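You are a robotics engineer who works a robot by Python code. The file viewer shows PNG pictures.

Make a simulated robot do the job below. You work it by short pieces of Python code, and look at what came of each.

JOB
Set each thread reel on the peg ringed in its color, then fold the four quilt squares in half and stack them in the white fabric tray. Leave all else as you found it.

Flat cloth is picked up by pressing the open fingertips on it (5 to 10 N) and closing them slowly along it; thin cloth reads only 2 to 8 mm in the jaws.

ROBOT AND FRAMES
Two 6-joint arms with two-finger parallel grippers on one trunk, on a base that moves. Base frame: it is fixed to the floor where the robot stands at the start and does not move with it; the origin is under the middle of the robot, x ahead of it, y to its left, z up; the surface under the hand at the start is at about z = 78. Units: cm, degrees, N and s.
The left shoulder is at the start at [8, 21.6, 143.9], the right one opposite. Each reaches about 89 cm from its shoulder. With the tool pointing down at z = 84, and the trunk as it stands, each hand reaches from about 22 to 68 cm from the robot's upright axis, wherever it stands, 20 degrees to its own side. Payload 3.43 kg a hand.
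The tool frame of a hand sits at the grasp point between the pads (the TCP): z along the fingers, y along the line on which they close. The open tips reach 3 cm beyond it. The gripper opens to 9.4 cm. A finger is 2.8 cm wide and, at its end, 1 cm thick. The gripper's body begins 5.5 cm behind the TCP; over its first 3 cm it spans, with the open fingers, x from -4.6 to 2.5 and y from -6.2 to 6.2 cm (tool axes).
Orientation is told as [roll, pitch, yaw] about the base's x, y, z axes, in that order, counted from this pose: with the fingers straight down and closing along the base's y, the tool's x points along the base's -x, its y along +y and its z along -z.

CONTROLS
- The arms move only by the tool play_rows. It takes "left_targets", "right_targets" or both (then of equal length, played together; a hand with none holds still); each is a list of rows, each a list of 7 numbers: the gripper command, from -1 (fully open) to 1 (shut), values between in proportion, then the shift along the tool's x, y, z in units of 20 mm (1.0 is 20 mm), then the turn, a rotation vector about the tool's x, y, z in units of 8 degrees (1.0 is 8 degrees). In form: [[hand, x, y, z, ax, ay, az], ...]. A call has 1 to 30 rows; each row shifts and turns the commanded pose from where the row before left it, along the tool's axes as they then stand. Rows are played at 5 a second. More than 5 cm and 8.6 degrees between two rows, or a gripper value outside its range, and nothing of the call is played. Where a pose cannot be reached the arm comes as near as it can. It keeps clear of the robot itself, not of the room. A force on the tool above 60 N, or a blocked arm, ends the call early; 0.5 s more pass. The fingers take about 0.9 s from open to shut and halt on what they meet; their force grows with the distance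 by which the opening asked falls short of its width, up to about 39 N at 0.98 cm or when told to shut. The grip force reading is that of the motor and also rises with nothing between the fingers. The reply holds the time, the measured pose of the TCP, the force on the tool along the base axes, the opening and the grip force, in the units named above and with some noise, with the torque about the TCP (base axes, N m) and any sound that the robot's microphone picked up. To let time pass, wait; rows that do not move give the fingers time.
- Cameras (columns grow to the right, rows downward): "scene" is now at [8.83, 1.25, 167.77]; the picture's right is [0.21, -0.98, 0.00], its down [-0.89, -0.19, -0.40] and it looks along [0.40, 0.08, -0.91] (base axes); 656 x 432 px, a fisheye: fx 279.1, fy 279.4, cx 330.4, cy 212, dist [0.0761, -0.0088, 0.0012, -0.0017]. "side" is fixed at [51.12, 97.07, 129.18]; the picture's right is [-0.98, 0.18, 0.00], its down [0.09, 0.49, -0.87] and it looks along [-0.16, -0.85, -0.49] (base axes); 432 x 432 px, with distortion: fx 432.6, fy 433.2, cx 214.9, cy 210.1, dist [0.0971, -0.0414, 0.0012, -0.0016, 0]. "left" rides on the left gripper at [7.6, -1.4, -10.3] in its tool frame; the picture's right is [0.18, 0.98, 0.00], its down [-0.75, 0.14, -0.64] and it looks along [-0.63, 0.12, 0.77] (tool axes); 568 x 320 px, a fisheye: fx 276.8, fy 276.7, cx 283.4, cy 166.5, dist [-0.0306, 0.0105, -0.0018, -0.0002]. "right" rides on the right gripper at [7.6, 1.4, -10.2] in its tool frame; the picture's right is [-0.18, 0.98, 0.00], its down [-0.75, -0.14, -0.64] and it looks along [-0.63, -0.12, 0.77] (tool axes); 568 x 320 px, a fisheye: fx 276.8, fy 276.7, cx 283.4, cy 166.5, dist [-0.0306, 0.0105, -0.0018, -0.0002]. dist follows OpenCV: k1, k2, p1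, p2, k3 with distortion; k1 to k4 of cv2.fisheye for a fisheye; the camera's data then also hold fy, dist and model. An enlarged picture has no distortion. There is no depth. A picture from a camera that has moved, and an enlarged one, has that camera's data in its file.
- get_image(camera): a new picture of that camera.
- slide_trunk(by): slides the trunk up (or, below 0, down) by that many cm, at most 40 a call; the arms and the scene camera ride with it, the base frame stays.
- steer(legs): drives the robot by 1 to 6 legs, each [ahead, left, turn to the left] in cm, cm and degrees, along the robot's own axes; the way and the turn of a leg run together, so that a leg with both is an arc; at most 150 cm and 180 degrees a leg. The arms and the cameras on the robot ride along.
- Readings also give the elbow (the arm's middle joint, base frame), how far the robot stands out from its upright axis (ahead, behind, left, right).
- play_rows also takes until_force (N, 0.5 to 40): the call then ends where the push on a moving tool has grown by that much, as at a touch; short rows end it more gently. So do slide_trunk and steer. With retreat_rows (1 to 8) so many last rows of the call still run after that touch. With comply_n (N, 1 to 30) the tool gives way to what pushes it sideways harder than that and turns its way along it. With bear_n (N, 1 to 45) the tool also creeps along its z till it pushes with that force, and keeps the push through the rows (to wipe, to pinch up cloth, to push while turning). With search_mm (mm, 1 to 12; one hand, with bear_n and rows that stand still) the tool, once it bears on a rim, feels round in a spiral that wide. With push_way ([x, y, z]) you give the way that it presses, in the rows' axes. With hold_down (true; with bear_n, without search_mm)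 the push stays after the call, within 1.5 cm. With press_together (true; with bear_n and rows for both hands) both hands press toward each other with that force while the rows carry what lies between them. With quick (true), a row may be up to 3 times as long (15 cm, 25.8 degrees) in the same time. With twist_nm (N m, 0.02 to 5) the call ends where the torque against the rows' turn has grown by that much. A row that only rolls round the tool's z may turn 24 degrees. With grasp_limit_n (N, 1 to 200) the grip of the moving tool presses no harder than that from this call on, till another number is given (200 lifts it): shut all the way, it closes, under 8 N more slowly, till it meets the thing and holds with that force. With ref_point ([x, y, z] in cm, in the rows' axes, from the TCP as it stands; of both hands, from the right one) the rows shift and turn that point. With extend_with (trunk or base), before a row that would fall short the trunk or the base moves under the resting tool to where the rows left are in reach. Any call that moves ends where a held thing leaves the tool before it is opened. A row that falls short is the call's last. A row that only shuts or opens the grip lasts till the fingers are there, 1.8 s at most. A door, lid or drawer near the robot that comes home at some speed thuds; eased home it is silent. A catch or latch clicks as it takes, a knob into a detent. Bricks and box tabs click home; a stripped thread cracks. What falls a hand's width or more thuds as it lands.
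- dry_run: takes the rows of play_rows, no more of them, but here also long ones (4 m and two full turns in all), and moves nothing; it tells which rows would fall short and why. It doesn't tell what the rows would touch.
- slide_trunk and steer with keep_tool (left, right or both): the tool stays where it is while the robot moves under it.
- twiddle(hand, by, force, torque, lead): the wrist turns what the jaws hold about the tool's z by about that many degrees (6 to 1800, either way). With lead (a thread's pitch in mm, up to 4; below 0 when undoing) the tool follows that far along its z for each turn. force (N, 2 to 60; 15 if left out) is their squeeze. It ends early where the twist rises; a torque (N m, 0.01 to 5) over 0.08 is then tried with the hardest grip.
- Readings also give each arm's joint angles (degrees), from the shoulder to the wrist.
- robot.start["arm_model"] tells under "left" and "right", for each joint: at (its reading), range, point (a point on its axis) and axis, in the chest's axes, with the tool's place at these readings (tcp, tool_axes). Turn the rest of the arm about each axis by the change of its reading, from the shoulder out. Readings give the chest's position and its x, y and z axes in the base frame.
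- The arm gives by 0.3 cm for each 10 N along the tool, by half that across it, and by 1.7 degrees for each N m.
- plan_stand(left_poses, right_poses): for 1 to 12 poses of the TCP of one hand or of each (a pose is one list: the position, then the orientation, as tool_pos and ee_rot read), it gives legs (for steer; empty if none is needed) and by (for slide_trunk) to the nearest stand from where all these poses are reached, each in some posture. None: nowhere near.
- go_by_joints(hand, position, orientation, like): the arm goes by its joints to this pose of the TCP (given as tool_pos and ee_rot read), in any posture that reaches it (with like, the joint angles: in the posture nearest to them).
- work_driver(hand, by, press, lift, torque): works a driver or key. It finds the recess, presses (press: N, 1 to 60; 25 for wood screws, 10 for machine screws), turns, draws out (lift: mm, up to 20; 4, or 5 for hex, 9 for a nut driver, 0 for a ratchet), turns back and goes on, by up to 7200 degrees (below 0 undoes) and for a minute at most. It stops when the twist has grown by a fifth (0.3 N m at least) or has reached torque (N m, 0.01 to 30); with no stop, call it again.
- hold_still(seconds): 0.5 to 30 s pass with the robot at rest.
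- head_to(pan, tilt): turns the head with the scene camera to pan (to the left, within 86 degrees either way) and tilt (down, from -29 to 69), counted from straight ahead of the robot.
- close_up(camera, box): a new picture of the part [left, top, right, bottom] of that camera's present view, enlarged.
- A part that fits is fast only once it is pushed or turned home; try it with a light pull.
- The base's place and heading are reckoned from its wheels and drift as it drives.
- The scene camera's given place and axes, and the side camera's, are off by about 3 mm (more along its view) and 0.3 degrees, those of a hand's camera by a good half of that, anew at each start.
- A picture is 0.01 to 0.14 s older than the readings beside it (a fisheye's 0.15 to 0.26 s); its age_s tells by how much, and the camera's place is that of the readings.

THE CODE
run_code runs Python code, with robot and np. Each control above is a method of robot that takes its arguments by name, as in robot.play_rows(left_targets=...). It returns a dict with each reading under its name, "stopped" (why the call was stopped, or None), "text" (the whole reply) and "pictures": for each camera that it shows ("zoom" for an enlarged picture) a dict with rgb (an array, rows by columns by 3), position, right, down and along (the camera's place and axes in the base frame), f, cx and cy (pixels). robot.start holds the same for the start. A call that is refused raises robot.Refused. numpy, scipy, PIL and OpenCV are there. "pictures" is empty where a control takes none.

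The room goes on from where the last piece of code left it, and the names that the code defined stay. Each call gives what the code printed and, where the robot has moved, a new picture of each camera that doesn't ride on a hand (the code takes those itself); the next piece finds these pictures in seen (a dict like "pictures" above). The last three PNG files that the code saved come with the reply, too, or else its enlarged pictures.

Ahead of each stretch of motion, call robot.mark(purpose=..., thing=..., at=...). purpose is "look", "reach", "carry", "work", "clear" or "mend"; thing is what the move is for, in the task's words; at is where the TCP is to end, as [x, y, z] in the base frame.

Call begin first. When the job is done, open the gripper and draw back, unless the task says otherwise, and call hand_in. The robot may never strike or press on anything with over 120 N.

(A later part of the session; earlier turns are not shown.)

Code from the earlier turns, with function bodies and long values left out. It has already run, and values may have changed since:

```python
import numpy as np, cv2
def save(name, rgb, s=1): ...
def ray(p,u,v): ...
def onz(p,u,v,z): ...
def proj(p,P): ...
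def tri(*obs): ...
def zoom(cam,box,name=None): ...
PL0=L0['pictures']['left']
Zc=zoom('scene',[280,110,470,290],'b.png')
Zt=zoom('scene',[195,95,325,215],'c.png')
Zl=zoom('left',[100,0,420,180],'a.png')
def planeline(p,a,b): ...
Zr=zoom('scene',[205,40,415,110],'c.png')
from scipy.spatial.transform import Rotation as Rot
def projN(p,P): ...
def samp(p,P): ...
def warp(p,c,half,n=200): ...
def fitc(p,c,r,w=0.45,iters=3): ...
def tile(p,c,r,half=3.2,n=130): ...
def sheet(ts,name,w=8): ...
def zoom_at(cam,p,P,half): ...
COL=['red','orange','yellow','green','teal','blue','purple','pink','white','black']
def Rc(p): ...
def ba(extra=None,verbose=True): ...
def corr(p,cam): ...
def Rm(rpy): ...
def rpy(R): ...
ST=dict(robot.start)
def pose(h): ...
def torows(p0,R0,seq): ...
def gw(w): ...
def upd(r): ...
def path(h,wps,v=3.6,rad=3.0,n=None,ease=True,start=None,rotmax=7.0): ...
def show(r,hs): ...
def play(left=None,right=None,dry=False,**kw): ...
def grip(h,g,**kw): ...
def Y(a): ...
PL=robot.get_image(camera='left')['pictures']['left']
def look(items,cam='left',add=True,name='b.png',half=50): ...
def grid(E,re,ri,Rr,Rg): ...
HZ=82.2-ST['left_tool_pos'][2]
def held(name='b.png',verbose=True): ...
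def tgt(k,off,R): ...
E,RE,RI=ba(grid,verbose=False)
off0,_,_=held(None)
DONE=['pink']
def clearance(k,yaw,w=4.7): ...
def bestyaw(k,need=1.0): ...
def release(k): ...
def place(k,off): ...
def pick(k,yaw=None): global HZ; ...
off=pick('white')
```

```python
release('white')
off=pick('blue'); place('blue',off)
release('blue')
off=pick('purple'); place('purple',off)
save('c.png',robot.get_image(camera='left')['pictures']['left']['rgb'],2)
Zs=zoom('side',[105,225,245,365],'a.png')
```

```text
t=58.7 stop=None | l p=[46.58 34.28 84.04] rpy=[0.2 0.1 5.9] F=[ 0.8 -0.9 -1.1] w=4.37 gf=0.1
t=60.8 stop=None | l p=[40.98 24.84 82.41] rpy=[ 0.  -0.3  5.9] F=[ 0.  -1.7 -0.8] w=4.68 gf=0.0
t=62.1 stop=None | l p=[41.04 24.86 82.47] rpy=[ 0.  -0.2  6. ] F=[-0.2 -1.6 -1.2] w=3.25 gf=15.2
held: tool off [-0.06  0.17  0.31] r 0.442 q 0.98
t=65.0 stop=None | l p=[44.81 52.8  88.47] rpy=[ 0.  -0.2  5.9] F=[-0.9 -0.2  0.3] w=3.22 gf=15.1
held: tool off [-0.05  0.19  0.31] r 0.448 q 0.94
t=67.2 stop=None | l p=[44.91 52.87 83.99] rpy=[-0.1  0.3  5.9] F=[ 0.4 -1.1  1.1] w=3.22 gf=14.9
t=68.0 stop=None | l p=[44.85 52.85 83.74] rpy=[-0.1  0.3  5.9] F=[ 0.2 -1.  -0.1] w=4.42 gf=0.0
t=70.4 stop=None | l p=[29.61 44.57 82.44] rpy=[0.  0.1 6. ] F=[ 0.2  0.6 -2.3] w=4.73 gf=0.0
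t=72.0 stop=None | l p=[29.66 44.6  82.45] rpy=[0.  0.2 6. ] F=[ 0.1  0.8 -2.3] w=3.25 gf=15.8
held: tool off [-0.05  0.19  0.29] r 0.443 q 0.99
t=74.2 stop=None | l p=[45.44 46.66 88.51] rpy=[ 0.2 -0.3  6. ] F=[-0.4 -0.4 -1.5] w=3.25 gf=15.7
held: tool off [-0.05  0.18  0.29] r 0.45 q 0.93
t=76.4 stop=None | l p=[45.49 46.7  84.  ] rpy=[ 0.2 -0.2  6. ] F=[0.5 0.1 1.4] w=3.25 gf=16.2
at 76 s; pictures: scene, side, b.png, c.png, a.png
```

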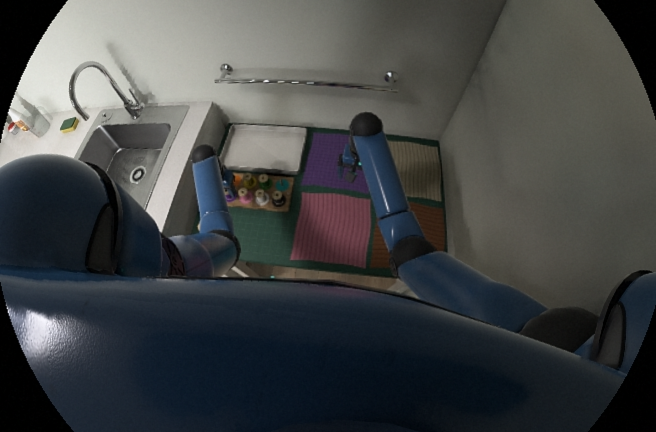

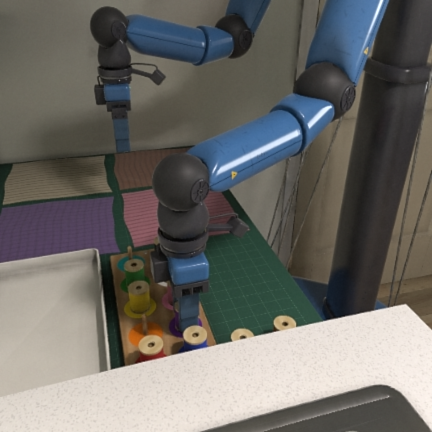

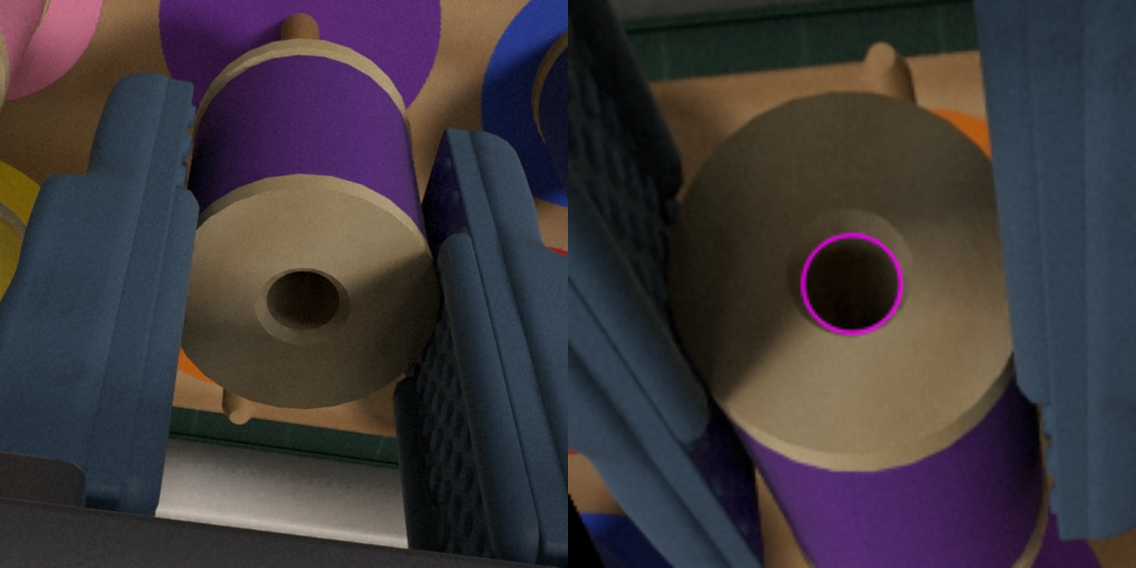

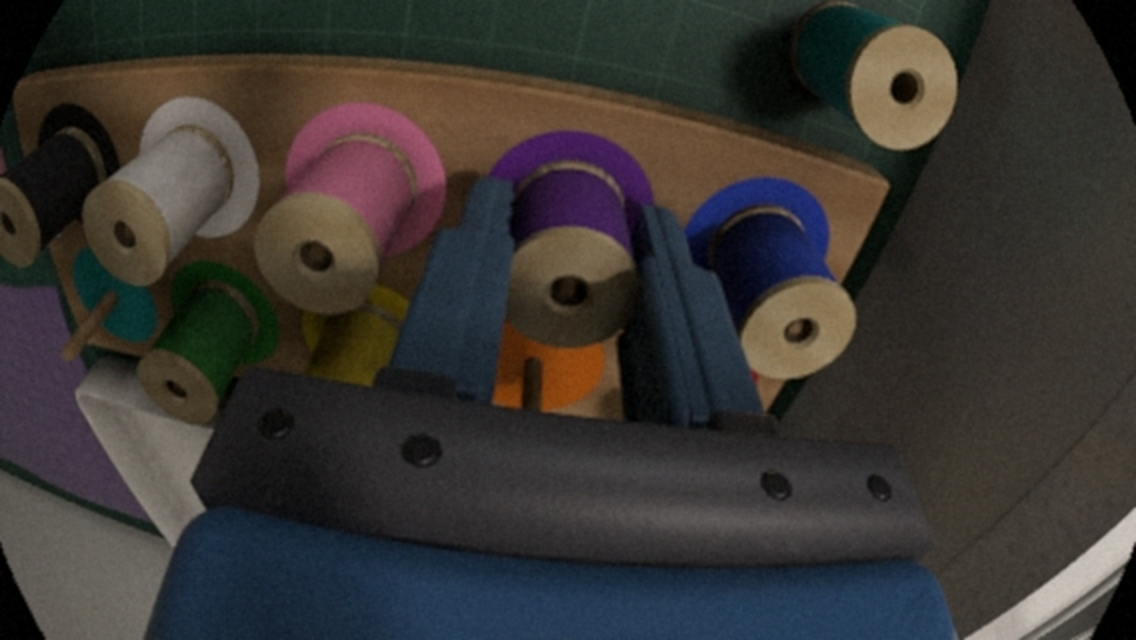

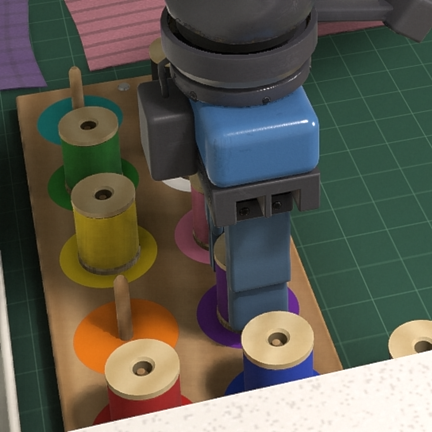

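```python
TA=np.degrees(np.arctan2(*(RI['red']-RI['teal'])[[0,1]]*np.array([-1,1]))); print('table angle',TA)
UU=np.array([np.cos(np.radians(TA)),np.sin(np.radians(TA)),0]); VV=np.array([-UU[1],UU[0],0]); ZZ=np.array([0,0,1.])
def uv(P): P=np.asarray(P,float); return np.array([P@UU,P@VV,P[2]])
def xyz(u,v,z): return u*UU+v*VV+z*ZZ
o,n=planeline(corr(PL0,'left'),(1085/2,98/2),(915/2,445/2))
vs=[]
for q in[(940,570),(1130,362)]:
    o2,d=ray(corr(PL,'left'),q[0]/2,q[1]/2); P=o2+d*((o-o2)@n)/(d@n); print('edge',uv(P)); vs.append(uv(P)[1])
print('teal',uv(RE['teal']))
assert min(vs)-uv(RE['teal'])[1]>7.0
release('purple')
off=pick('orange'); place('orange',off)
release('orange')
off=pick('teal'); place('teal',off)
Zs=zoom('side',[105,225,245,365],'a.png')
```

```text
table angle 5.6380096210333095
edge [54.   59.4  90.37]
edge [39.07 59.32 90.  ]
teal [43.08 49.27 82.36]
t=77.2 stop=None | l p=[45.55 46.73 83.85] rpy=[0.1 0.3 6. ] F=[ 0.3  1.  -0.9] w=4.37 gf=0.0
t=79.5 stop=None | l p=[31.12 51.49 82.27] rpy=[-0.3 -0.2  6. ] F=[-0.4 -0.8 -0.7] w=4.65 gf=0.1
t=80.8 stop=None | l p=[31.17 51.52 82.29] rpy=[-0.3 -0.1  6. ] F=[-0.8 -0.9 -0.8] w=3.17 gf=15.4
held: tool off [-0.07  0.18  0.13] r 0.446 q 0.86
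t=83.3 stop=None | l p=[51.6  47.41 88.41] rpy=[ 0.3 -0.3  6.1] F=[-1.6  0.1 -1. ] w=3.17 gf=15.3
held: tool off [-0.08  0.18  0.13] r 0.448 q 0.95
t=85.7 stop=None | l p=[51.63 47.31 83.85] rpy=[0.  0.1 6.1] F=[1.3 0.3 5.2] w=3.17 gf=13.8
t=86.8 stop=None | l p=[51.66 47.33 83.79] rpy=[-0.2  0.3  6.1] F=[0.4 0.5 0.2] w=4.34 gf=0.1
t=89.1 stop=None | l p=[37.91 52.99 82.2 ] rpy=[-0.1  0.1  6.1] F=[-1.4 -1.  -1.2] w=4.65 gf=0.0
t=90.5 stop=None | l p=[37.95 53.01 82.19] rpy=[-0.1 -0.2  6.1] F=[-1.7 -1.1 -1.4] w=3.15 gf=15.5
held: tool off [-0.13  0.19  0.03] r 0.447 q 0.91
t=93.5 stop=None | l p=[53.4  28.75 88.1 ] rpy=[0.2 0.  6.1] F=[-0.3 -0.1 -1.4] w=3.15 gf=14.6
held: tool off [-0.13  0.2   0.03] r 0.444 q 0.98
t=95.8 stop=None | l p=[53.39 28.76 83.78] rpy=[ 0.2 -0.2  6.1] F=[ 1.  -0.5  3.1] w=3.12 gf=14.6
at 96 s; pictures: scene, side, b.png, a.png
```

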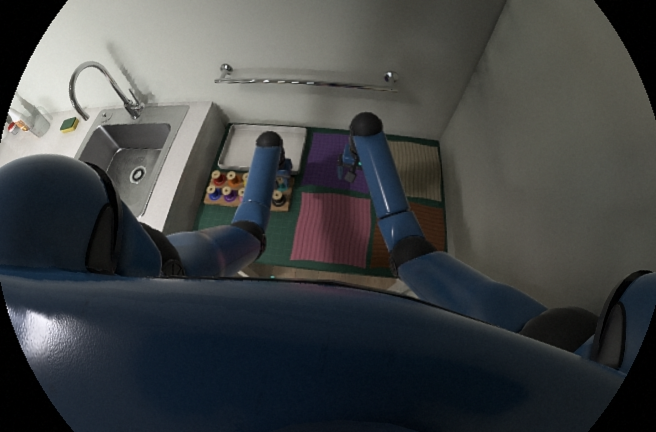

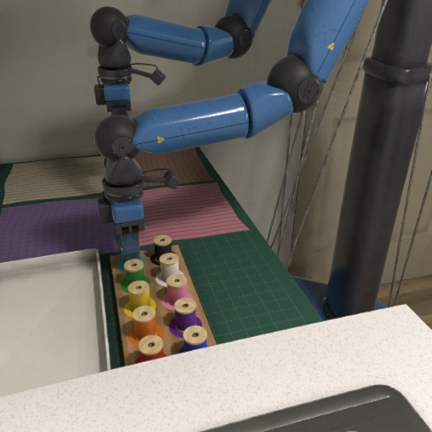

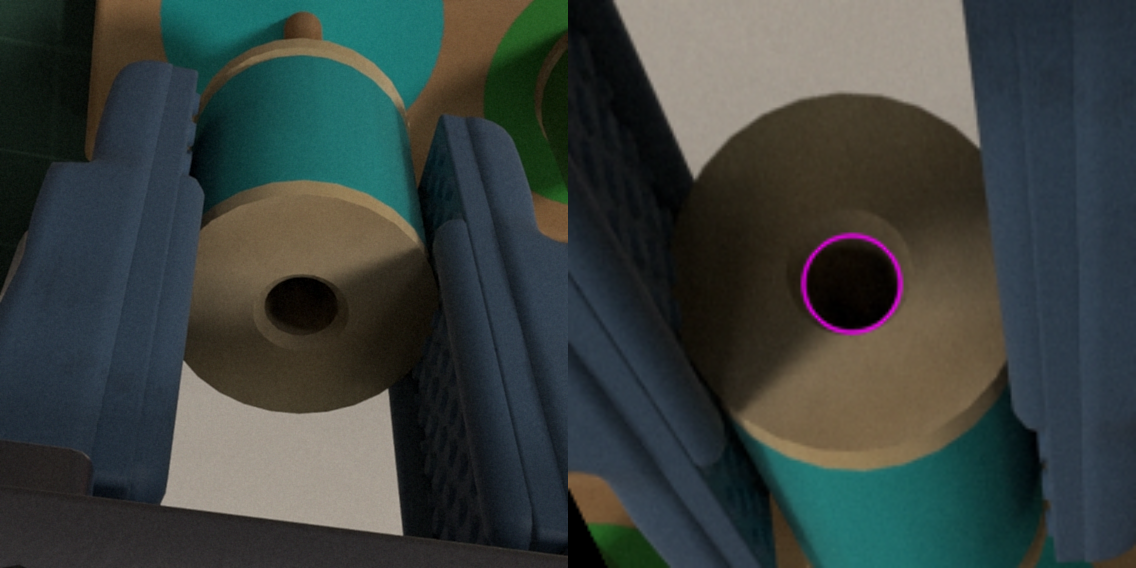

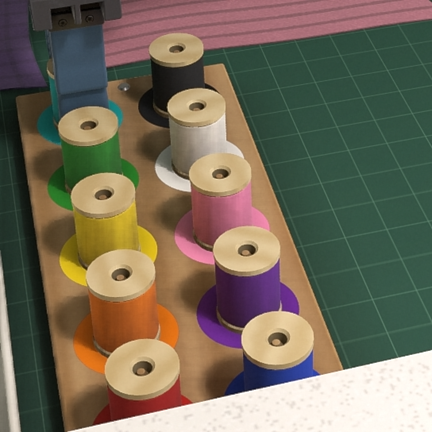

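```python
Za=zoom('side',[252,100,432,340],'a.png')
S1=robot.get_image(camera='scene')['pictures']['scene']
Zb=zoom('scene',[170,210,470,300],'b.png')
cS=lambda p:corr(p,'scene'); cD=lambda p:corr(p,'side'); cL=lambda p:corr(p,'left'); cR=lambda p:corr(p,'right')
def onplane(p,a,b,nrm,d0):
    o,d=ray(p,a,b); return o+d*(d0-o@nrm)/(d@nrm)
print('table back',uv(onz(cS(Zt),197,189,78)),uv(onz(cS(Zc),531,134,78)),'right',uv(onz(cS(Zc),560,500,78)),'front',uv(onz(cS(Zc),0,546,78)),uv(onz(cS(Zc),390,585,78)))
for U in(86,88):
    print('mounts',uv(onplane(cS(Zr),85,312,UU,U)),uv(onplane(cS(Zr),575,350,UU,U)),'rail',uv(onplane(cS(Zr),60,352,UU,U-6)),uv(onplane(cS(Zr),580,390,UU,U-6)))
print('counter/wall corner',uv(onz(cS(Zt),102,72,91)))
for z in(15,25,35): print(z,'base front',onz(cL(Zl),175,112,z),'stay foot',onz(cL(Zl),175,97,z),'wheel',onz(cL(Zl),290,85,z))
save('c.png',Zl['rgb'],1.6)
```

```text
table back [86.   54.25 78.  ] [ 85.99 -36.92  78.  ] right [ 38.31 -37.29  78.  ] front [27.09 19.9  78.  ] [ 27.54 -19.75  78.  ]
mounts [ 86.    46.24 107.74] [ 86.   -11.05 107.63] rail [ 80.    47.76 107.03] [ 80.   -11.75 107.41]
mounts [ 88.    47.43 106.18] [ 88.   -11.36 106.08] rail [ 82.    49.08 105.33] [ 82.   -12.09 105.72]
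counter/wall corner [86.15 57.63 91.  ]
15 base front [24.67  6.58 15.  ] stay foot [22.46  6.81 15.  ] wheel [16.73 28.14 15.  ]
25 base front [24.32 10.01 25.  ] stay foot [22.34 10.21 25.  ] wheel [17.23 29.23 25.  ]
35 base front [23.97 13.43 35.  ] stay foot [22.23 13.61 35.  ] wheel [17.74 30.32 35.  ]
at 96 s; pictures: a.png, b.png, c.png
```

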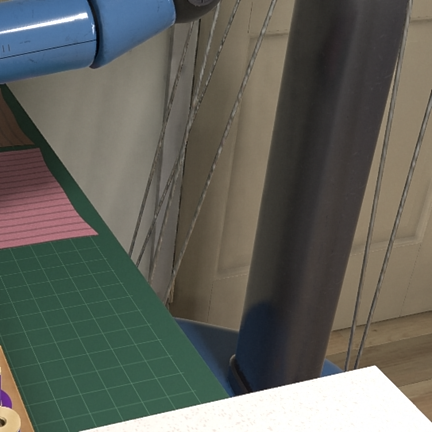

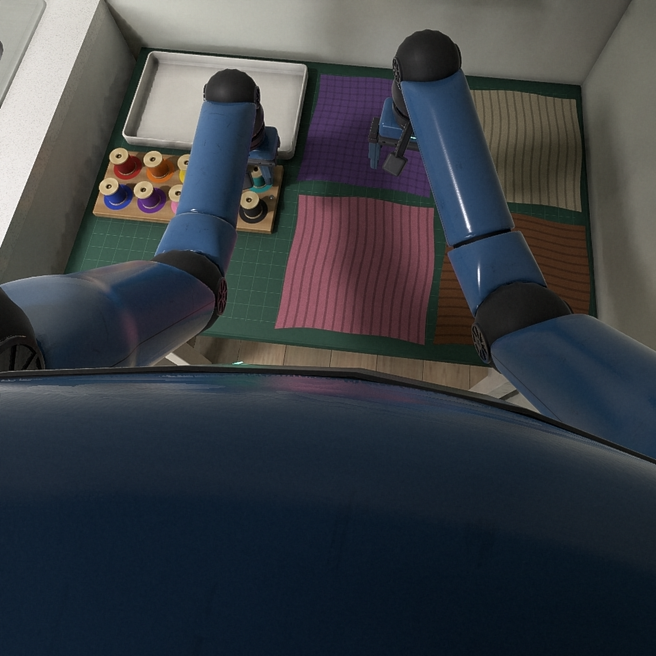

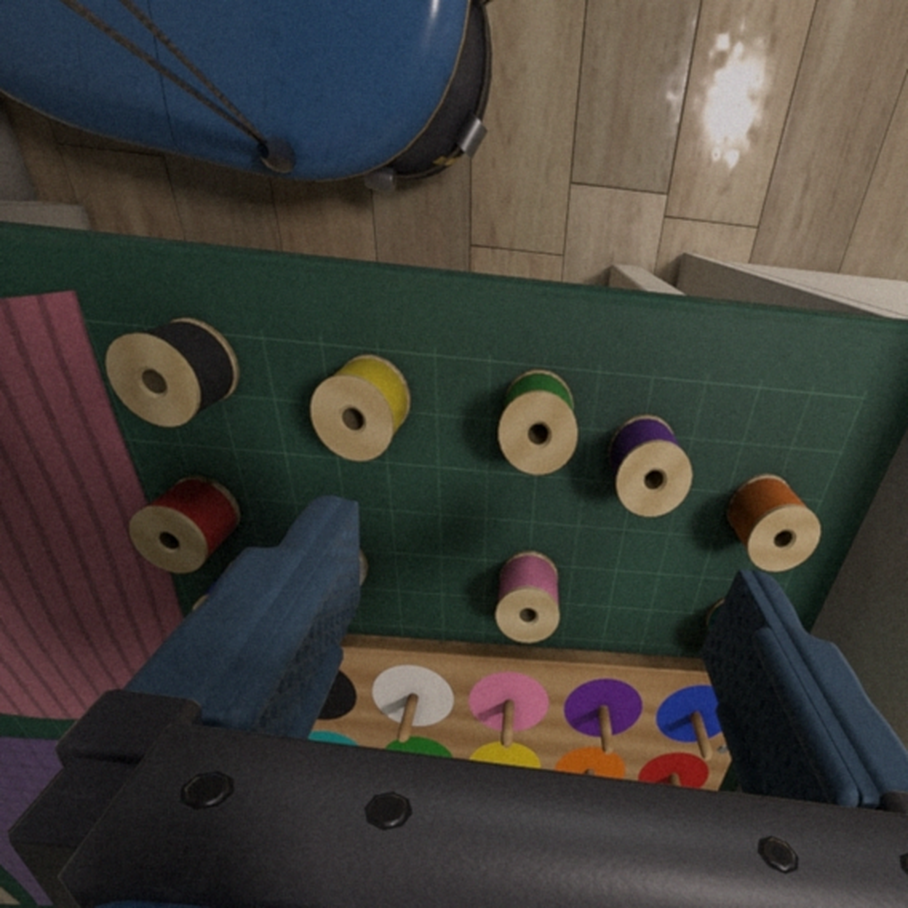

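```python
for nm,(a,b) in dict(Lfoot=(612,266),Lfoot_b=(640,266),Lleg2=(682,254),Rfoot=(85,205),Rfoot2=(0,201)).items():
    print(nm,[uv(onz(cL(Zl),a/1.6,b/1.6,z)) for z in(0,20,40,60)])
for nm,(a,b) in dict(L1=(163,357),L2=(200,364),L3=(185,345),R1=(468,390),R2=(497,372),R3=(505,400)).items():
    print(nm,[uv(onz(cS(Zb),a,b,z)) for z in(0,20,40,60)])
print('base outline',[onz(cL(Zl),a/1.6,b/1.6,20) for a,b in[(0,100),(140,155),(300,182),(400,188),(485,140),(492,60)]])
# stay: plane from side picture, plane from hand picture
for la,lb in[(((262,140),(60,0)),((172,295),(272,0))),(((262,140),(125,0)),((172,295),(272,0)))]:
    o,n=planeline(cD(Za),*lb)
    print('stay',[onplane(cL(Zl),a/1.6,b/1.6,n,o@n) for a,b in la])
Zc1=zoom('scene',[215,245,305,300],'a.png'); Zc2=zoom('scene',[350,245,440,300],'b.png')
AM=robot.start['arm_model']
def fk(h,q):
    m=AM[h]; T=np.eye(4); pts=[]
    for i in range(7):
        ax=np.array(m['axis'][i]); pt=np.array(m['point'][i]); pts.append((T@np.r_[pt,1])[:3])
        if np.linalg.norm(ax)<0.5: continue
        R=Rot.from_rotvec(ax/np.linalg.norm(ax)*np.radians(q[i]-m['at'][i])).as_matrix(); A=np.eye(4); A[:3,:3]=R; A[:3,3]=pt-R@pt; T=T@A
    return (T@np.r_[m['tcp'],1])[:3],T[:3,:3]@np.array(m['tool_axes']).T,pts
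p,R,pts=fk('left',ST['left_joint angles']); print(p+ST['chest position'],rpy(R),ST['left_tool_pos'])
```

```text
Lfoot [array([30.83, 47.26,  0.  ]), array([29.76, 45.15, 20.  ]), array([28.68, 43.05, 40.  ]), array([27.61, 40.94, 60.  ])]
Lfoot_b [array([30.45, 51.52,  0.  ]), array([29.45, 48.62, 20.  ]), array([28.45, 45.72, 40.  ]), array([27.44, 42.82, 60.  ])]
Lleg2 [array([28.45, 57.54,  0.  ]), array([27.82, 53.52, 20.  ]), array([27.19, 49.5 , 40.  ]), array([26.56, 45.48, 60.  ])]
Rfoot [array([ 30.57, -29.55,   0.  ]), array([ 29.54, -17.36,  20.  ]), array([28.52, -5.17, 40.  ]), array([27.49,  7.02, 60.  ])]
Rfoot2 [array([ 31.19, -41.48,   0.  ]), array([ 30.05, -27.07,  20.  ]), array([ 28.91, -12.66,  40.  ]), array([27.77,  1.76, 60.  ])]
L1 [array([35.09, 62.56,  0.  ]), array([31.96, 55.17, 20.  ]), array([28.84, 47.77, 40.  ]), array([25.71, 40.38, 60.  ])]
L2 [array([34.27, 50.88,  0.  ]), array([31.24, 44.88, 20.  ]), array([28.21, 38.88, 40.  ]), array([25.18, 32.88, 60.  ])]
L3 [array([39.42, 56.76,  0.  ]), array([35.78, 50.06, 20.  ]), array([32.13, 43.36, 40.  ]), array([28.49, 36.65, 60.  ])]
R1 [array([ 35.59, -29.98,   0.  ]), array([ 32.4 , -26.33,  20.  ]), array([ 29.22, -22.68,  40.  ]), array([ 26.03, -19.02,  60.  ])]
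R2 [array([ 41.83, -38.51,   0.  ]), array([ 37.9 , -33.83,  20.  ]), array([ 33.96, -29.16,  40.  ]), array([ 30.03, -24.49,  60.  ])]
R3 [array([ 33.93, -40.9 ,   0.  ]), array([ 30.94, -35.94,  20.  ]), array([ 27.95, -30.98,  40.  ]), array([ 24.96, -26.03,  60.  ])]
base outline [array([ 23.5 , -20.55,  20.  ]), array([25.32, -6.93, 20.  ]), array([24.32, 10.53, 20.  ]), array([22.7 , 21.84, 20.  ]), array([16.86, 31.01, 20.  ]), array([10.71, 31.  , 20.  ])]
stay [array([ 21.34,  65.69, 183.56]), array([ 22.66,  47.57, 123.77])]
stay [array([ 21.34,  65.69, 183.56]), array([ 49.69, 194.68, 420.69])]
[53.4  28.72 83.83] [ 0.21 -0.2   6.08] [53.39, 28.76, 83.78]
at 96 s; pictures: a.png, b.png
```

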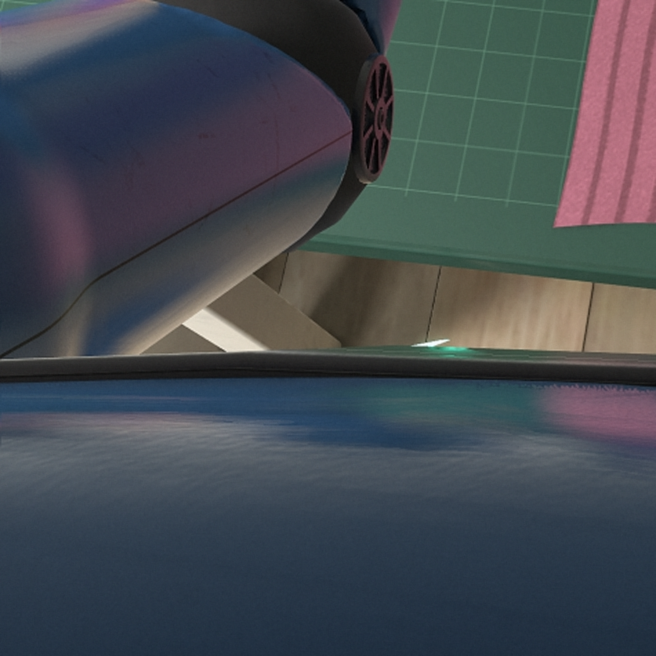

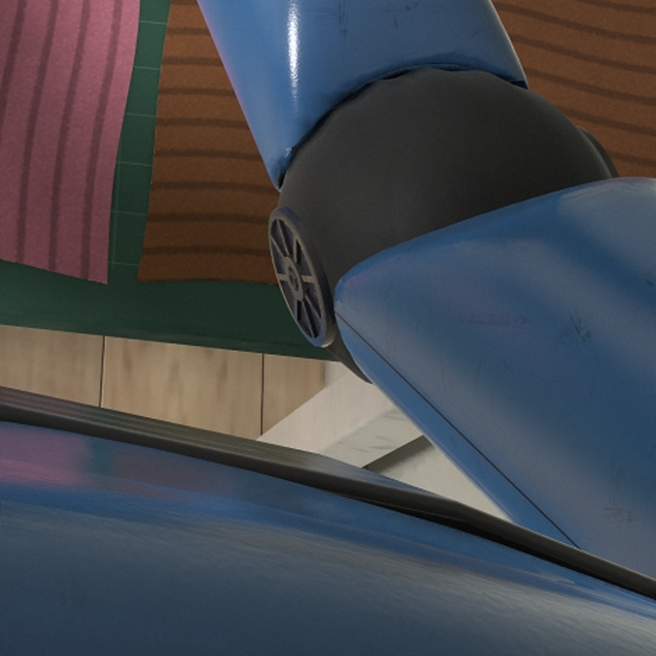

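```python
for yy in(12,6,2):
    print('stay',yy,[uv(onplane(cD(Za),a,b,np.array([0,1.,0]),yy)) for a,b in[(172,295),(222,148),(272,0)]])
L1,L2=36.43,31.98
def ik(h,P,R,base,zs):
    bx,by,hd=base; Rb=Rot.from_euler('z',hd,degrees=True).as_matrix()
    W=Rb.T@(P-20.5*R[:,2]-np.array([bx,by,zs]))-np.array([7.97,21.56 if h=='left' else -21.56,0]); tz=Rb.T@R[:,2]
    q1=np.degrees(np.arctan2(W[1],W[0])); r=np.hypot(W[0],W[1]); d=np.linalg.norm(W)
    c=np.clip((d*d-L1**2-L2**2)/(2*L1*L2),-1,1); e=np.arccos(c)
    a=np.arctan2(r,-W[2])-np.arctan2(L2*np.sin(e),L1+L2*np.cos(e))
    q2=np.degrees(a)-5.85; q4=np.degrees(e)+12.45; f=np.radians(q2+q4); er=np.array([W[0]/r,W[1]/r,0])
    fa=np.sin(f)*er-np.cos(f)*ZZ; q6=np.degrees(np.arccos(np.clip(fa@tz,-1,1)))
    el=Rb@(np.array([7.97,21.56 if h=='left' else -21.56,0])+L1*(np.sin(a)*er-np.cos(a)*ZZ))+np.array([bx,by,zs])
    return dict(d=d,q1=q1,q2=q2,q4=q4,q6=q6,el=el)
print(ik('left',*pose('left'),(0,0,0),143.9),ST['left_joint angles'],ST['left_elbow'])
def RT(th,yaw=-90):
    "closing along u, fingers leaning forward by th"
    return Rot.from_rotvec(-VV*np.radians(th)).as_matrix()@Y(TA+yaw)
print(RT(25)[:,2],RT(0)[:,0],RT(0)[:,1])
def tip(u,v,z,th): R=RT(th); return xyz(u,v,z)-3*R[:,2],R
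HS=8.7
sets={'pink':[(42.2,3.4,78,0),(46,3.4,91,20)],'purple':[(70.3,3.8,78,0),(70.3,3.8,91,20)],'beige':[(69.7,-22.5,78,0),(69.7,-22.5,91,20)],'brown':[(42.5,-22.5,78,0),(46,-22.5,91,20)],
 'tray':[(78,34,93,38),(78,34,89,38),(68.5,34,79.5,25)]}
def margin(names,du,dv,hd,zs):
    b=xyz(du,dv,0); m=99
    for n_ in names:
        for u,v,z,th in sets[n_]:
            for h,s in(('left',1),('right',-1)):
                k=ik(h,*tip(u,v+s*HS,z,th),(b[0],b[1],TA+hd),zs)
                m=min(m,68.0-k['d'],(115-k['q6'])/2,(147-k['q4'])/2,(100-abs(k['q1']))/2)
    return m
for names in(['pink','purple','beige','brown','tray'],['pink','purple','tray'],['brown','tray'],['beige','tray'],['beige','brown']):
    for du in(4,7,10):
        best=max((margin(names,du,dv,hd,zs),dv,hd,zs) for dv in range(-2,17,3) for hd in range(-15,26,5) for zs in(116,120,124,128,132,136))
        print(names,du,np.array(best))
```

```text
stay 12 [array([15.24, 10.55, 61.94]), array([10.66, 11.01, 84.79]), array([  6.89,  11.38, 103.83])]
stay 6 [array([12.08,  4.84, 57.2 ]), array([ 7.18,  5.32, 81.66]), array([  3.14,   5.72, 102.04])]
stay 2 [array([ 9.98,  1.02, 54.05]), array([ 4.86,  1.53, 79.58]), array([  0.65,   1.95, 100.85])]
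{'d': np.float64(60.643911226912664), 'q1': np.float64(8.922947161782647), 'q2': np.float64(17.677667029719366), 'q4': np.float64(67.70926453366717), 'q6': np.float64(85.17735088393074), 'el': array([ 22.34,  23.82, 110.5 ])} [8.9, 17.7, 0.0, 67.8, -0.2, -85.3, -2.8] [22.3, 23.8, 110.5]
[ 0.42  0.04 -0.91] [-0.1  1.   0. ] [1.  0.1 0. ]
['pink', 'purple', 'beige', 'brown', 'tray'] 4 [ -4.54  10.   -15.   128.  ]
['pink', 'purple', 'beige', 'brown', 'tray'] 7 [ -2.95   1.     0.   128.  ]
['pink', 'purple', 'beige', 'brown', 'tray'] 10 [ -1.98  10.   -15.   132.  ]
['pink', 'purple', 'tray'] 4 [ -0.17  13.    -5.   132.  ]
['pink', 'purple', 'tray'] 7 [  1.03   7.     5.   132.  ]
['pink', 'purple', 'tray'] 10 [  2.78  13.    -5.   136.  ]
['brown', 'tray'] 4 [  1.5   7.   15.  136. ]
['brown', 'tray'] 7 [  3.09   7.    15.   136.  ]
['brown', 'tray'] 10 [  4.09   7.    10.   136.  ]
['beige', 'tray'] 4 [ -1.41   7.   -10.   116.  ]
['beige', 'tray'] 7 [  0.98  10.   -15.   116.  ]
['beige', 'tray'] 10 [  1.45  10.   -15.   120.  ]
['beige', 'brown'] 4 [ -1.71  -2.   -10.   132.  ]
['beige', 'brown'] 7 [ -0.06  -2.   -10.   132.  ]
['beige', 'brown'] 10 [  0.87  -2.   -10.   136.  ]
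at 96 s; pictures: none, as the robot has not moved
```

```python
sets['beige']=[(69.7,-22.0,78,0),(68,-22,91,25)]; sets['brown']=[(42.5,-22,78,0),(48,-22,91,25)]; sets['pink']=[(42.2,3.4,78,0),(48,3.4,91,25)]; sets['purple']=[(70.3,3.8,78,0),(70.3,3.8,91,25)]
res=[]
for du in(9,11):
  for dv in range(0,15,2):
    for hd in range(-20,11,4):
        ZS=range(112,141,4)
        mt={zs:margin(['tray'],du,dv,hd,zs) for zs in ZS}
        b=[max((min(margin([n_],du,dv,hd,zs),mt[zs]),zs) for zs in ZS) for n_ in('pink','brown','purple','beige')]
        res.append((min(x[0] for x in b),du,dv,hd,[(round(x[0],1),x[1]) for x in b]))
for x in sorted(res,reverse=True)[:8]: print(round(x[0],2),x[1:4],[(float(a),b) for a,b in x[4]])
def topview(p,u0,u1,v0,v1,z,s=12):
    U,V=np.meshgrid(u1-(np.arange(int((u1-u0)*s))+.5)/s,v1-(np.arange(int((v1-v0)*s))+.5)/s,indexing='ij')
    return np.clip(samp(p,U[...,None]*UU+V[...,None]*VV+z*ZZ),0,255).astype(np.uint8)
def gridimg(I,u1,v1,s=12,step=5):
    I=I.copy(); H,W=I.shape[:2]
    for u in range(int(np.ceil((u1-H/s)/step))*step,int(u1)+1,step):
        y=int((u1-u)*s); cv2.line(I,(0,y),(10,y),(255,255,0),1); cv2.putText(I,str(u),(12,y+4),0,0.4,(255,255,0),1)
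        for v in range(int(np.ceil((v1-W/s)/step))*step,int(v1)+1,step): cv2.drawMarker(I,(int((v1-v)*s),y),(255,255,0),cv2.MARKER_CROSS,5,1)
    for v in range(int(np.ceil((v1-W/s)/step))*step,int(v1)+1,step):
        x=int((v1-v)*s); cv2.putText(I,str(v),(x-8,H-4),0,0.4,(255,255,0),1)
    return I
Zall=zoom('scene',[280,110,470,290])
save('a.png',gridimg(topview(cS(Zall),25,90,-42,22,78.2,14),90,22,14))
save('b.png',gridimg(topview(cS(Zt),50,90,12,60,80.6,14),90,60,14))
```

```text
1.1 (11, 14, -16) [(1.5, 132), (2.0, 132), (3.4, 128), (1.1, 120)]
1.01 (11, 10, -12) [(1.1, 132), (1.1, 132), (2.5, 128), (1.0, 124)]
0.97 (11, 12, -16) [(1.0, 132), (1.0, 132), (2.3, 128), (2.1, 120)]
0.93 (11, 12, -12) [(2.1, 132), (2.3, 132), (3.6, 128), (0.9, 120)]
0.79 (11, 8, -8) [(1.3, 132), (1.3, 132), (2.7, 128), (0.8, 124)]
0.75 (11, 14, -20) [(0.8, 132), (0.8, 132), (2.1, 128), (2.4, 120)]
0.53 (11, 6, -4) [(1.4, 132), (1.4, 132), (2.8, 128), (0.5, 124)]
0.47 (9, 14, -16) [(0.5, 132), (0.8, 128), (1.8, 128), (0.7, 116)]
at 96 s; pictures: a.png, b.png
```

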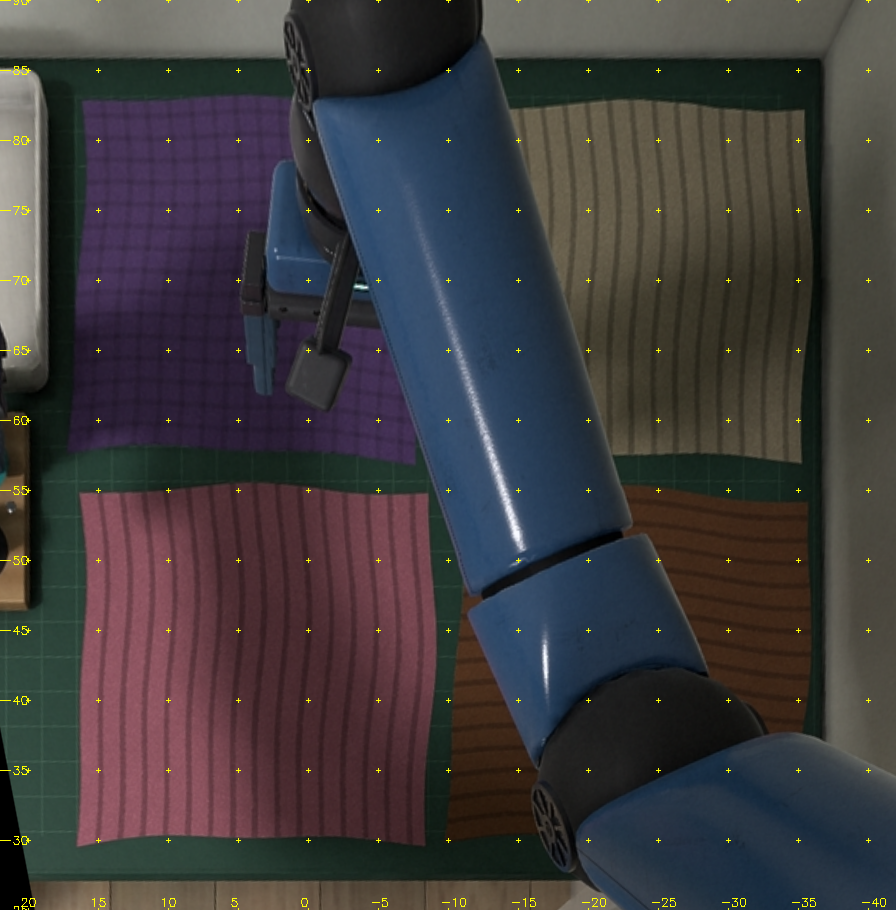

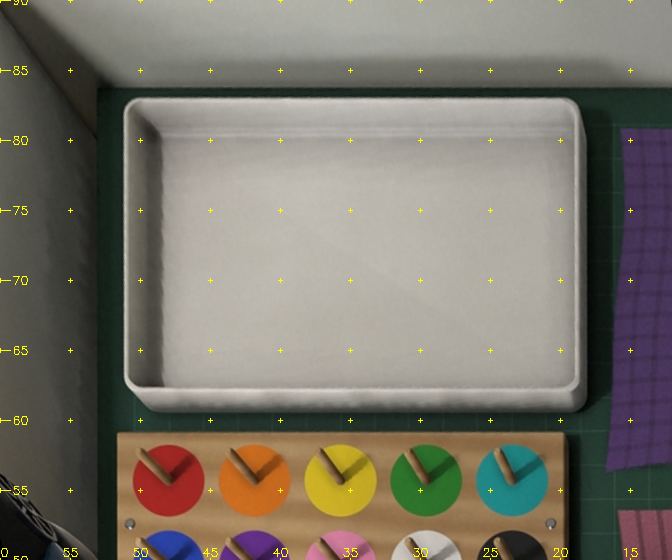

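```python
print(ST['time_s'],ST['left_tool_pos'],ST['left_grip_width'],ST['robot x, y, heading'])
Za2=zoom('side',[275,130,375,280]); save('a.png',Za2['rgb'],2)
def chk(P,base,zs):
    out=[]
    for u,v,z,th in P:
        s='%s'%np.array([u,v,z,th])
        for h,sg in(('left',1),('right',-1)):
            k=ik(h,*tip(u,v+sg*HS,z,th),base,zs); s+=' | %s d=%.1f q1=%.0f q4=%.0f q6=%.0f el=%s'%(h[0],k['d'],k['q1'],k['q4'],k['q6'],uv(k['el']).round(0))
        print(s)
b=xyz(11,10,0); BASE=(b[0],b[1],TA-12); print(BASE)
chk([(42.4,3.8,78,0),(42.4,3.8,81,0),(42.4,3.8,84,0),(44,3.8,85,10),(48,3.8,91,25),(48,3.8,94,30),(60,8,95,30),(78,34.9,93,38),(78,34.9,89,38),(68.5,34.9,79.5,25),(42.4,-22,78,0),(42.4,-22,82,0),(48,-22,92,25)],BASE,132)
```

```text
95.8 [53.39, 28.76, 83.78] 3.12 [0.02, 0.16, -0.1]
(np.float64(9.964355845302588), np.float64(11.032298608548636), np.float64(-6.3619903789666905))
[42.4  3.8 78.   0. ] | l d=39.8 q1=-30 q4=122 q6=106 el=[19. 33. 96.] | r d=42.2 q1=28 q4=117 q6=107 el=[ 12. -13.  96.]
[42.4  3.8 81.   0. ] | l d=37.5 q1=-30 q4=126 q6=112 el=[19. 33. 96.] | r d=40.1 q1=28 q4=121 q6=113 el=[ 13. -13.  96.]
[42.4  3.8 84.   0. ] | l d=35.4 q1=-30 q4=131 q6=118 el=[20. 32. 96.] | r d=38.1 q1=28 q4=125 q6=118 el=[ 14. -13.  96.]
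[44.   3.8 85.  10. ] | l d=33.7 q1=-33 q4=134 q6=112 el=[19. 34. 96.] | r d=35.9 q1=29 q4=130 q6=110 el=[ 12. -14.  96.]
[48.   3.8 91.  25. ] | l d=29.9 q1=-37 q4=141 q6=109 el=[20. 33. 96.] | r d=31.8 q1=30 q4=137 q6=104 el=[ 12. -13.  96.]
[48.   3.8 94.  30. ] | l d=27.7 q1=-41 q4=145 q6=111 el=[20. 33. 96.] | r d=29.2 q1=32 q4=142 q6=104 el=[ 12. -14.  96.]
[60  8 95 30] | l d=32.6 q1=-15 q4=136 q6=107 el=[26. 28. 96.] | r d=39.7 q1=32 q4=122 q6=103 el=[24. -9. 97.]
[78.  34.9 93.  38. ] | l d=47.3 q1=31 q4=105 q6=85 el=[36. 34. 98.] | r d=66.0 q1=50 q4=43 q6=65 el=[ 38.   6. 113.]
[78.  34.9 89.  38. ] | l d=49.2 q1=31 q4=101 q6=78 el=[35. 33. 98.] | r d=67.4 q1=50 q4=33 q6=58 el=[ 39.   7. 113.]
[68.5 34.9 79.5 25. ] | l d=49.2 q1=34 q4=101 q6=82 el=[29. 32. 96.] | r d=66.7 q1=53 q4=38 q6=64 el=[ 35.   6. 109.]
[ 42.4 -22.   78.    0. ] | l d=55.9 q1=-54 q4=83 q6=101 el=[29. 16. 99.] | r d=45.2 q1=-21 q4=110 q6=107 el=[ 16. -14.  96.]
[ 42.4 -22.   82.    0. ] | l d=53.8 q1=-54 q4=89 q6=108 el=[30. 15. 99.] | r d=42.6 q1=-21 q4=116 q6=114 el=[ 17. -14.  96.]
[ 48 -22  92  25] | l d=48.9 q1=-59 q4=101 q6=111 el=[29. 14. 99.] | r d=35.2 q1=-25 q4=131 q6=109 el=[ 17. -15.  96.]
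at 96 s; pictures: a.png
```

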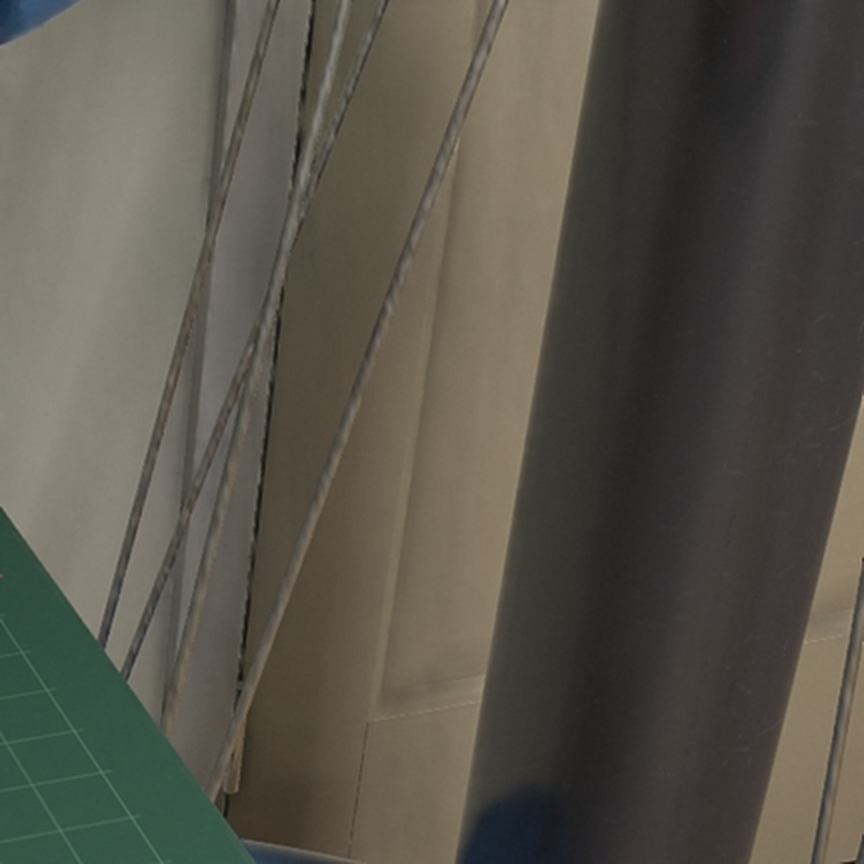

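```python
pz=cD(Za2)
def pl(a,b): return planeline(pz,np.array(a)/2,np.array(b)/2)
for near,far in[(((215,790),(500,0)),((125,675),(380,0))),(((168,725),(345,0)),((103,640),(272,0)))]:
    o,n1=pl(*near); _,n2=pl(*far); M=np.array([1,-1,1.])
    for z in(25,50,74,78,100):
        P=np.linalg.solve(np.array([n1,n2*M,ZZ]),[o@n1,o@n2,z]); 
        print(z,P,'u at stand',[round(float(uv(np.r_[BASE[:2],0]+Rot.from_euler('z',BASE[2],degrees=True).apply(P*s))[0]),1) for s in(1,M)])
```

```text
25 [20.29  7.38 25.  ] u at stand [32.4, 29.3]
50 [14.17  6.48 50.  ] u at stand [26.2, 23.5]
74 [ 8.3   5.61 74.  ] u at stand [20.3, 18.0]
78 [ 7.33  5.46 78.  ] u at stand [19.3, 17.0]
100 [  1.95   4.67 100.  ] u at stand [13.9, 11.9]
25 [19.87  6.04 25.  ] u at stand [31.7, 29.2]
50 [16.14  5.11 50.  ] u at stand [27.8, 25.7]
74 [12.55  4.22 74.  ] u at stand [24.2, 22.4]
78 [11.95  4.08 78.  ] u at stand [23.5, 21.8]
100 [  8.67   3.26 100.  ] u at stand [20.2, 18.8]
at 96 s; pictures: none, as the robot has not moved
```

```python
def pre(P,R,base,dz):
    bx,by,hd=base; x0,y0,h0=ST['robot x, y, heading']
    Rb=Rot.from_euler('z',h0-hd,degrees=True).as_matrix()
    return Rb@(P-np.array([bx,by,0]))+np.array([x0,y0,dz]),Rb@R
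WP=4.6
pl_,Rl_=pre(*tip(42.4,3.8+HS,81.3,0),BASE,12); pr_,Rr_=pre(*tip(42.4,3.8-HS,81.3,0),BASE,12)
print(pl_,rpy(Rl_),pr_)
p,R=pose('left')
sl=path('left',[([p[0],p[1],92.0],R,gw(4.4)),(pl_,Rl_,gw(WP))],start=(p,R,gw(4.4)),rad=3,v=3.2)
sr=path('right',[(pr_,Rr_,gw(WP))],n=len(sl)); print(len(sl))
txt=play(left=sl,right=sr,dry=True); print(txt)
if 'every row is in reach' in txt and 'short' not in txt:
    release('teal')
    robot.mark(purpose='reach',thing='pink quilt square',at=list(map(float,pl_)))
    r=play(left=sl,right=sr); print(r['stands out'])
```

```text
[30.23  9.08 96.3 ] [  0.    0.  -78.1] [33.82 -7.94 96.3 ]
16
every row is in reach
t=96.3 stop=None | l p=[53.3  28.75 83.62] rpy=[ 0.2 -0.2  5.6] F=[-0.4 -0.7 -0.2] w=4.42 gf=0.1
t=100.2 stop=None | l p=[30.38  9.16 96.48] rpy=[  0.   -0.1 -77.7] F=[-0.3  0.8  0.4] w=4.42 gf=0.0 | r p=[33.8  -7.96 96.33] rpy=[  0.1   0.2 -78.3] F=[2.7 0.8 1.8] w=4.50 gf=0.1
[39.0, 33.0, 31.0, 31.0]
at 100 s; pictures: scene, side
```

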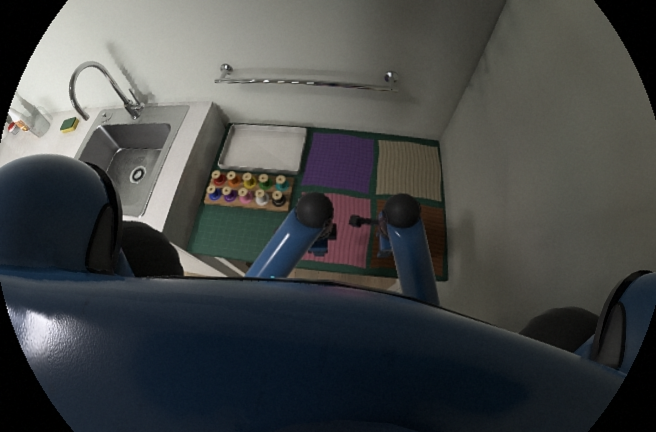

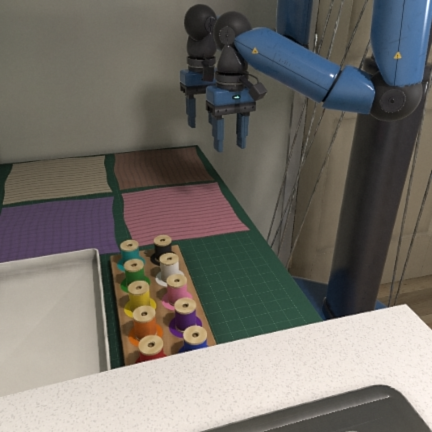

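```python
Zall2=zoom('scene',[280,110,470,290])
save('a.png',gridimg(topview(cS(Zall2),25,90,-42,22,78.2,14),90,22,14))
Zre=zoom('scene',[195,155,305,215],'b.png')
def landmarks(pred,T=None):
    base=robot.get_image(camera='scene')['pictures']['scene']; out={}
    for k,P in pred.items():
        zp=cS(zoom_at('scene',base,P,50)); c,r,q=fitc(zp,P,0.45,0.3); c,r,q=fitc(zp,c,1.66,0.3)
        out[k]=(c,r,q)
    return out
LM0=landmarks({k:np.r_[RI[k][:2],84.0] for k in COL})
for k,(c,r,q) in LM0.items(): print(k,c,(c-RI[k])[:2],round(r,2),round(q,2))
PR1=robot.get_image(camera='right')['pictures']['right']; 
save('c.png',gridimg(topview(cR(PR1),25,65,-42,0,78.2,20),65,0,20))
```

```text
red [50.96 53.61 84.  ] [-0.1  -0.04] 1.65 0.93
orange [51.63 47.47 84.  ] [-0.04 -0.02] 1.65 0.88
yellow [52.22 41.32 84.  ] [-0.06 -0.02] 1.65 0.92
green [52.81 35.15 84.  ] [-0.08 -0.04] 1.65 0.85
teal [53.42 28.93 84.  ] [-0.07 -0.09] 1.65 0.84
blue [44.82 53.01 84.  ] [-0.08 -0.02] 1.65 0.85
purple [45.45 46.89 84.  ] [-0.06  0.02] 1.65 0.88
pink [46.07 40.76 84.  ] [-0.06  0.04] 1.65 0.91
white [46.73 34.52 84.  ] [-0.   -0.04] 1.65 0.83
black [47.35 28.39 84.  ] [ 0.02 -0.02] 1.65 0.79
at 100 s; pictures: a.png, b.png, c.png
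```

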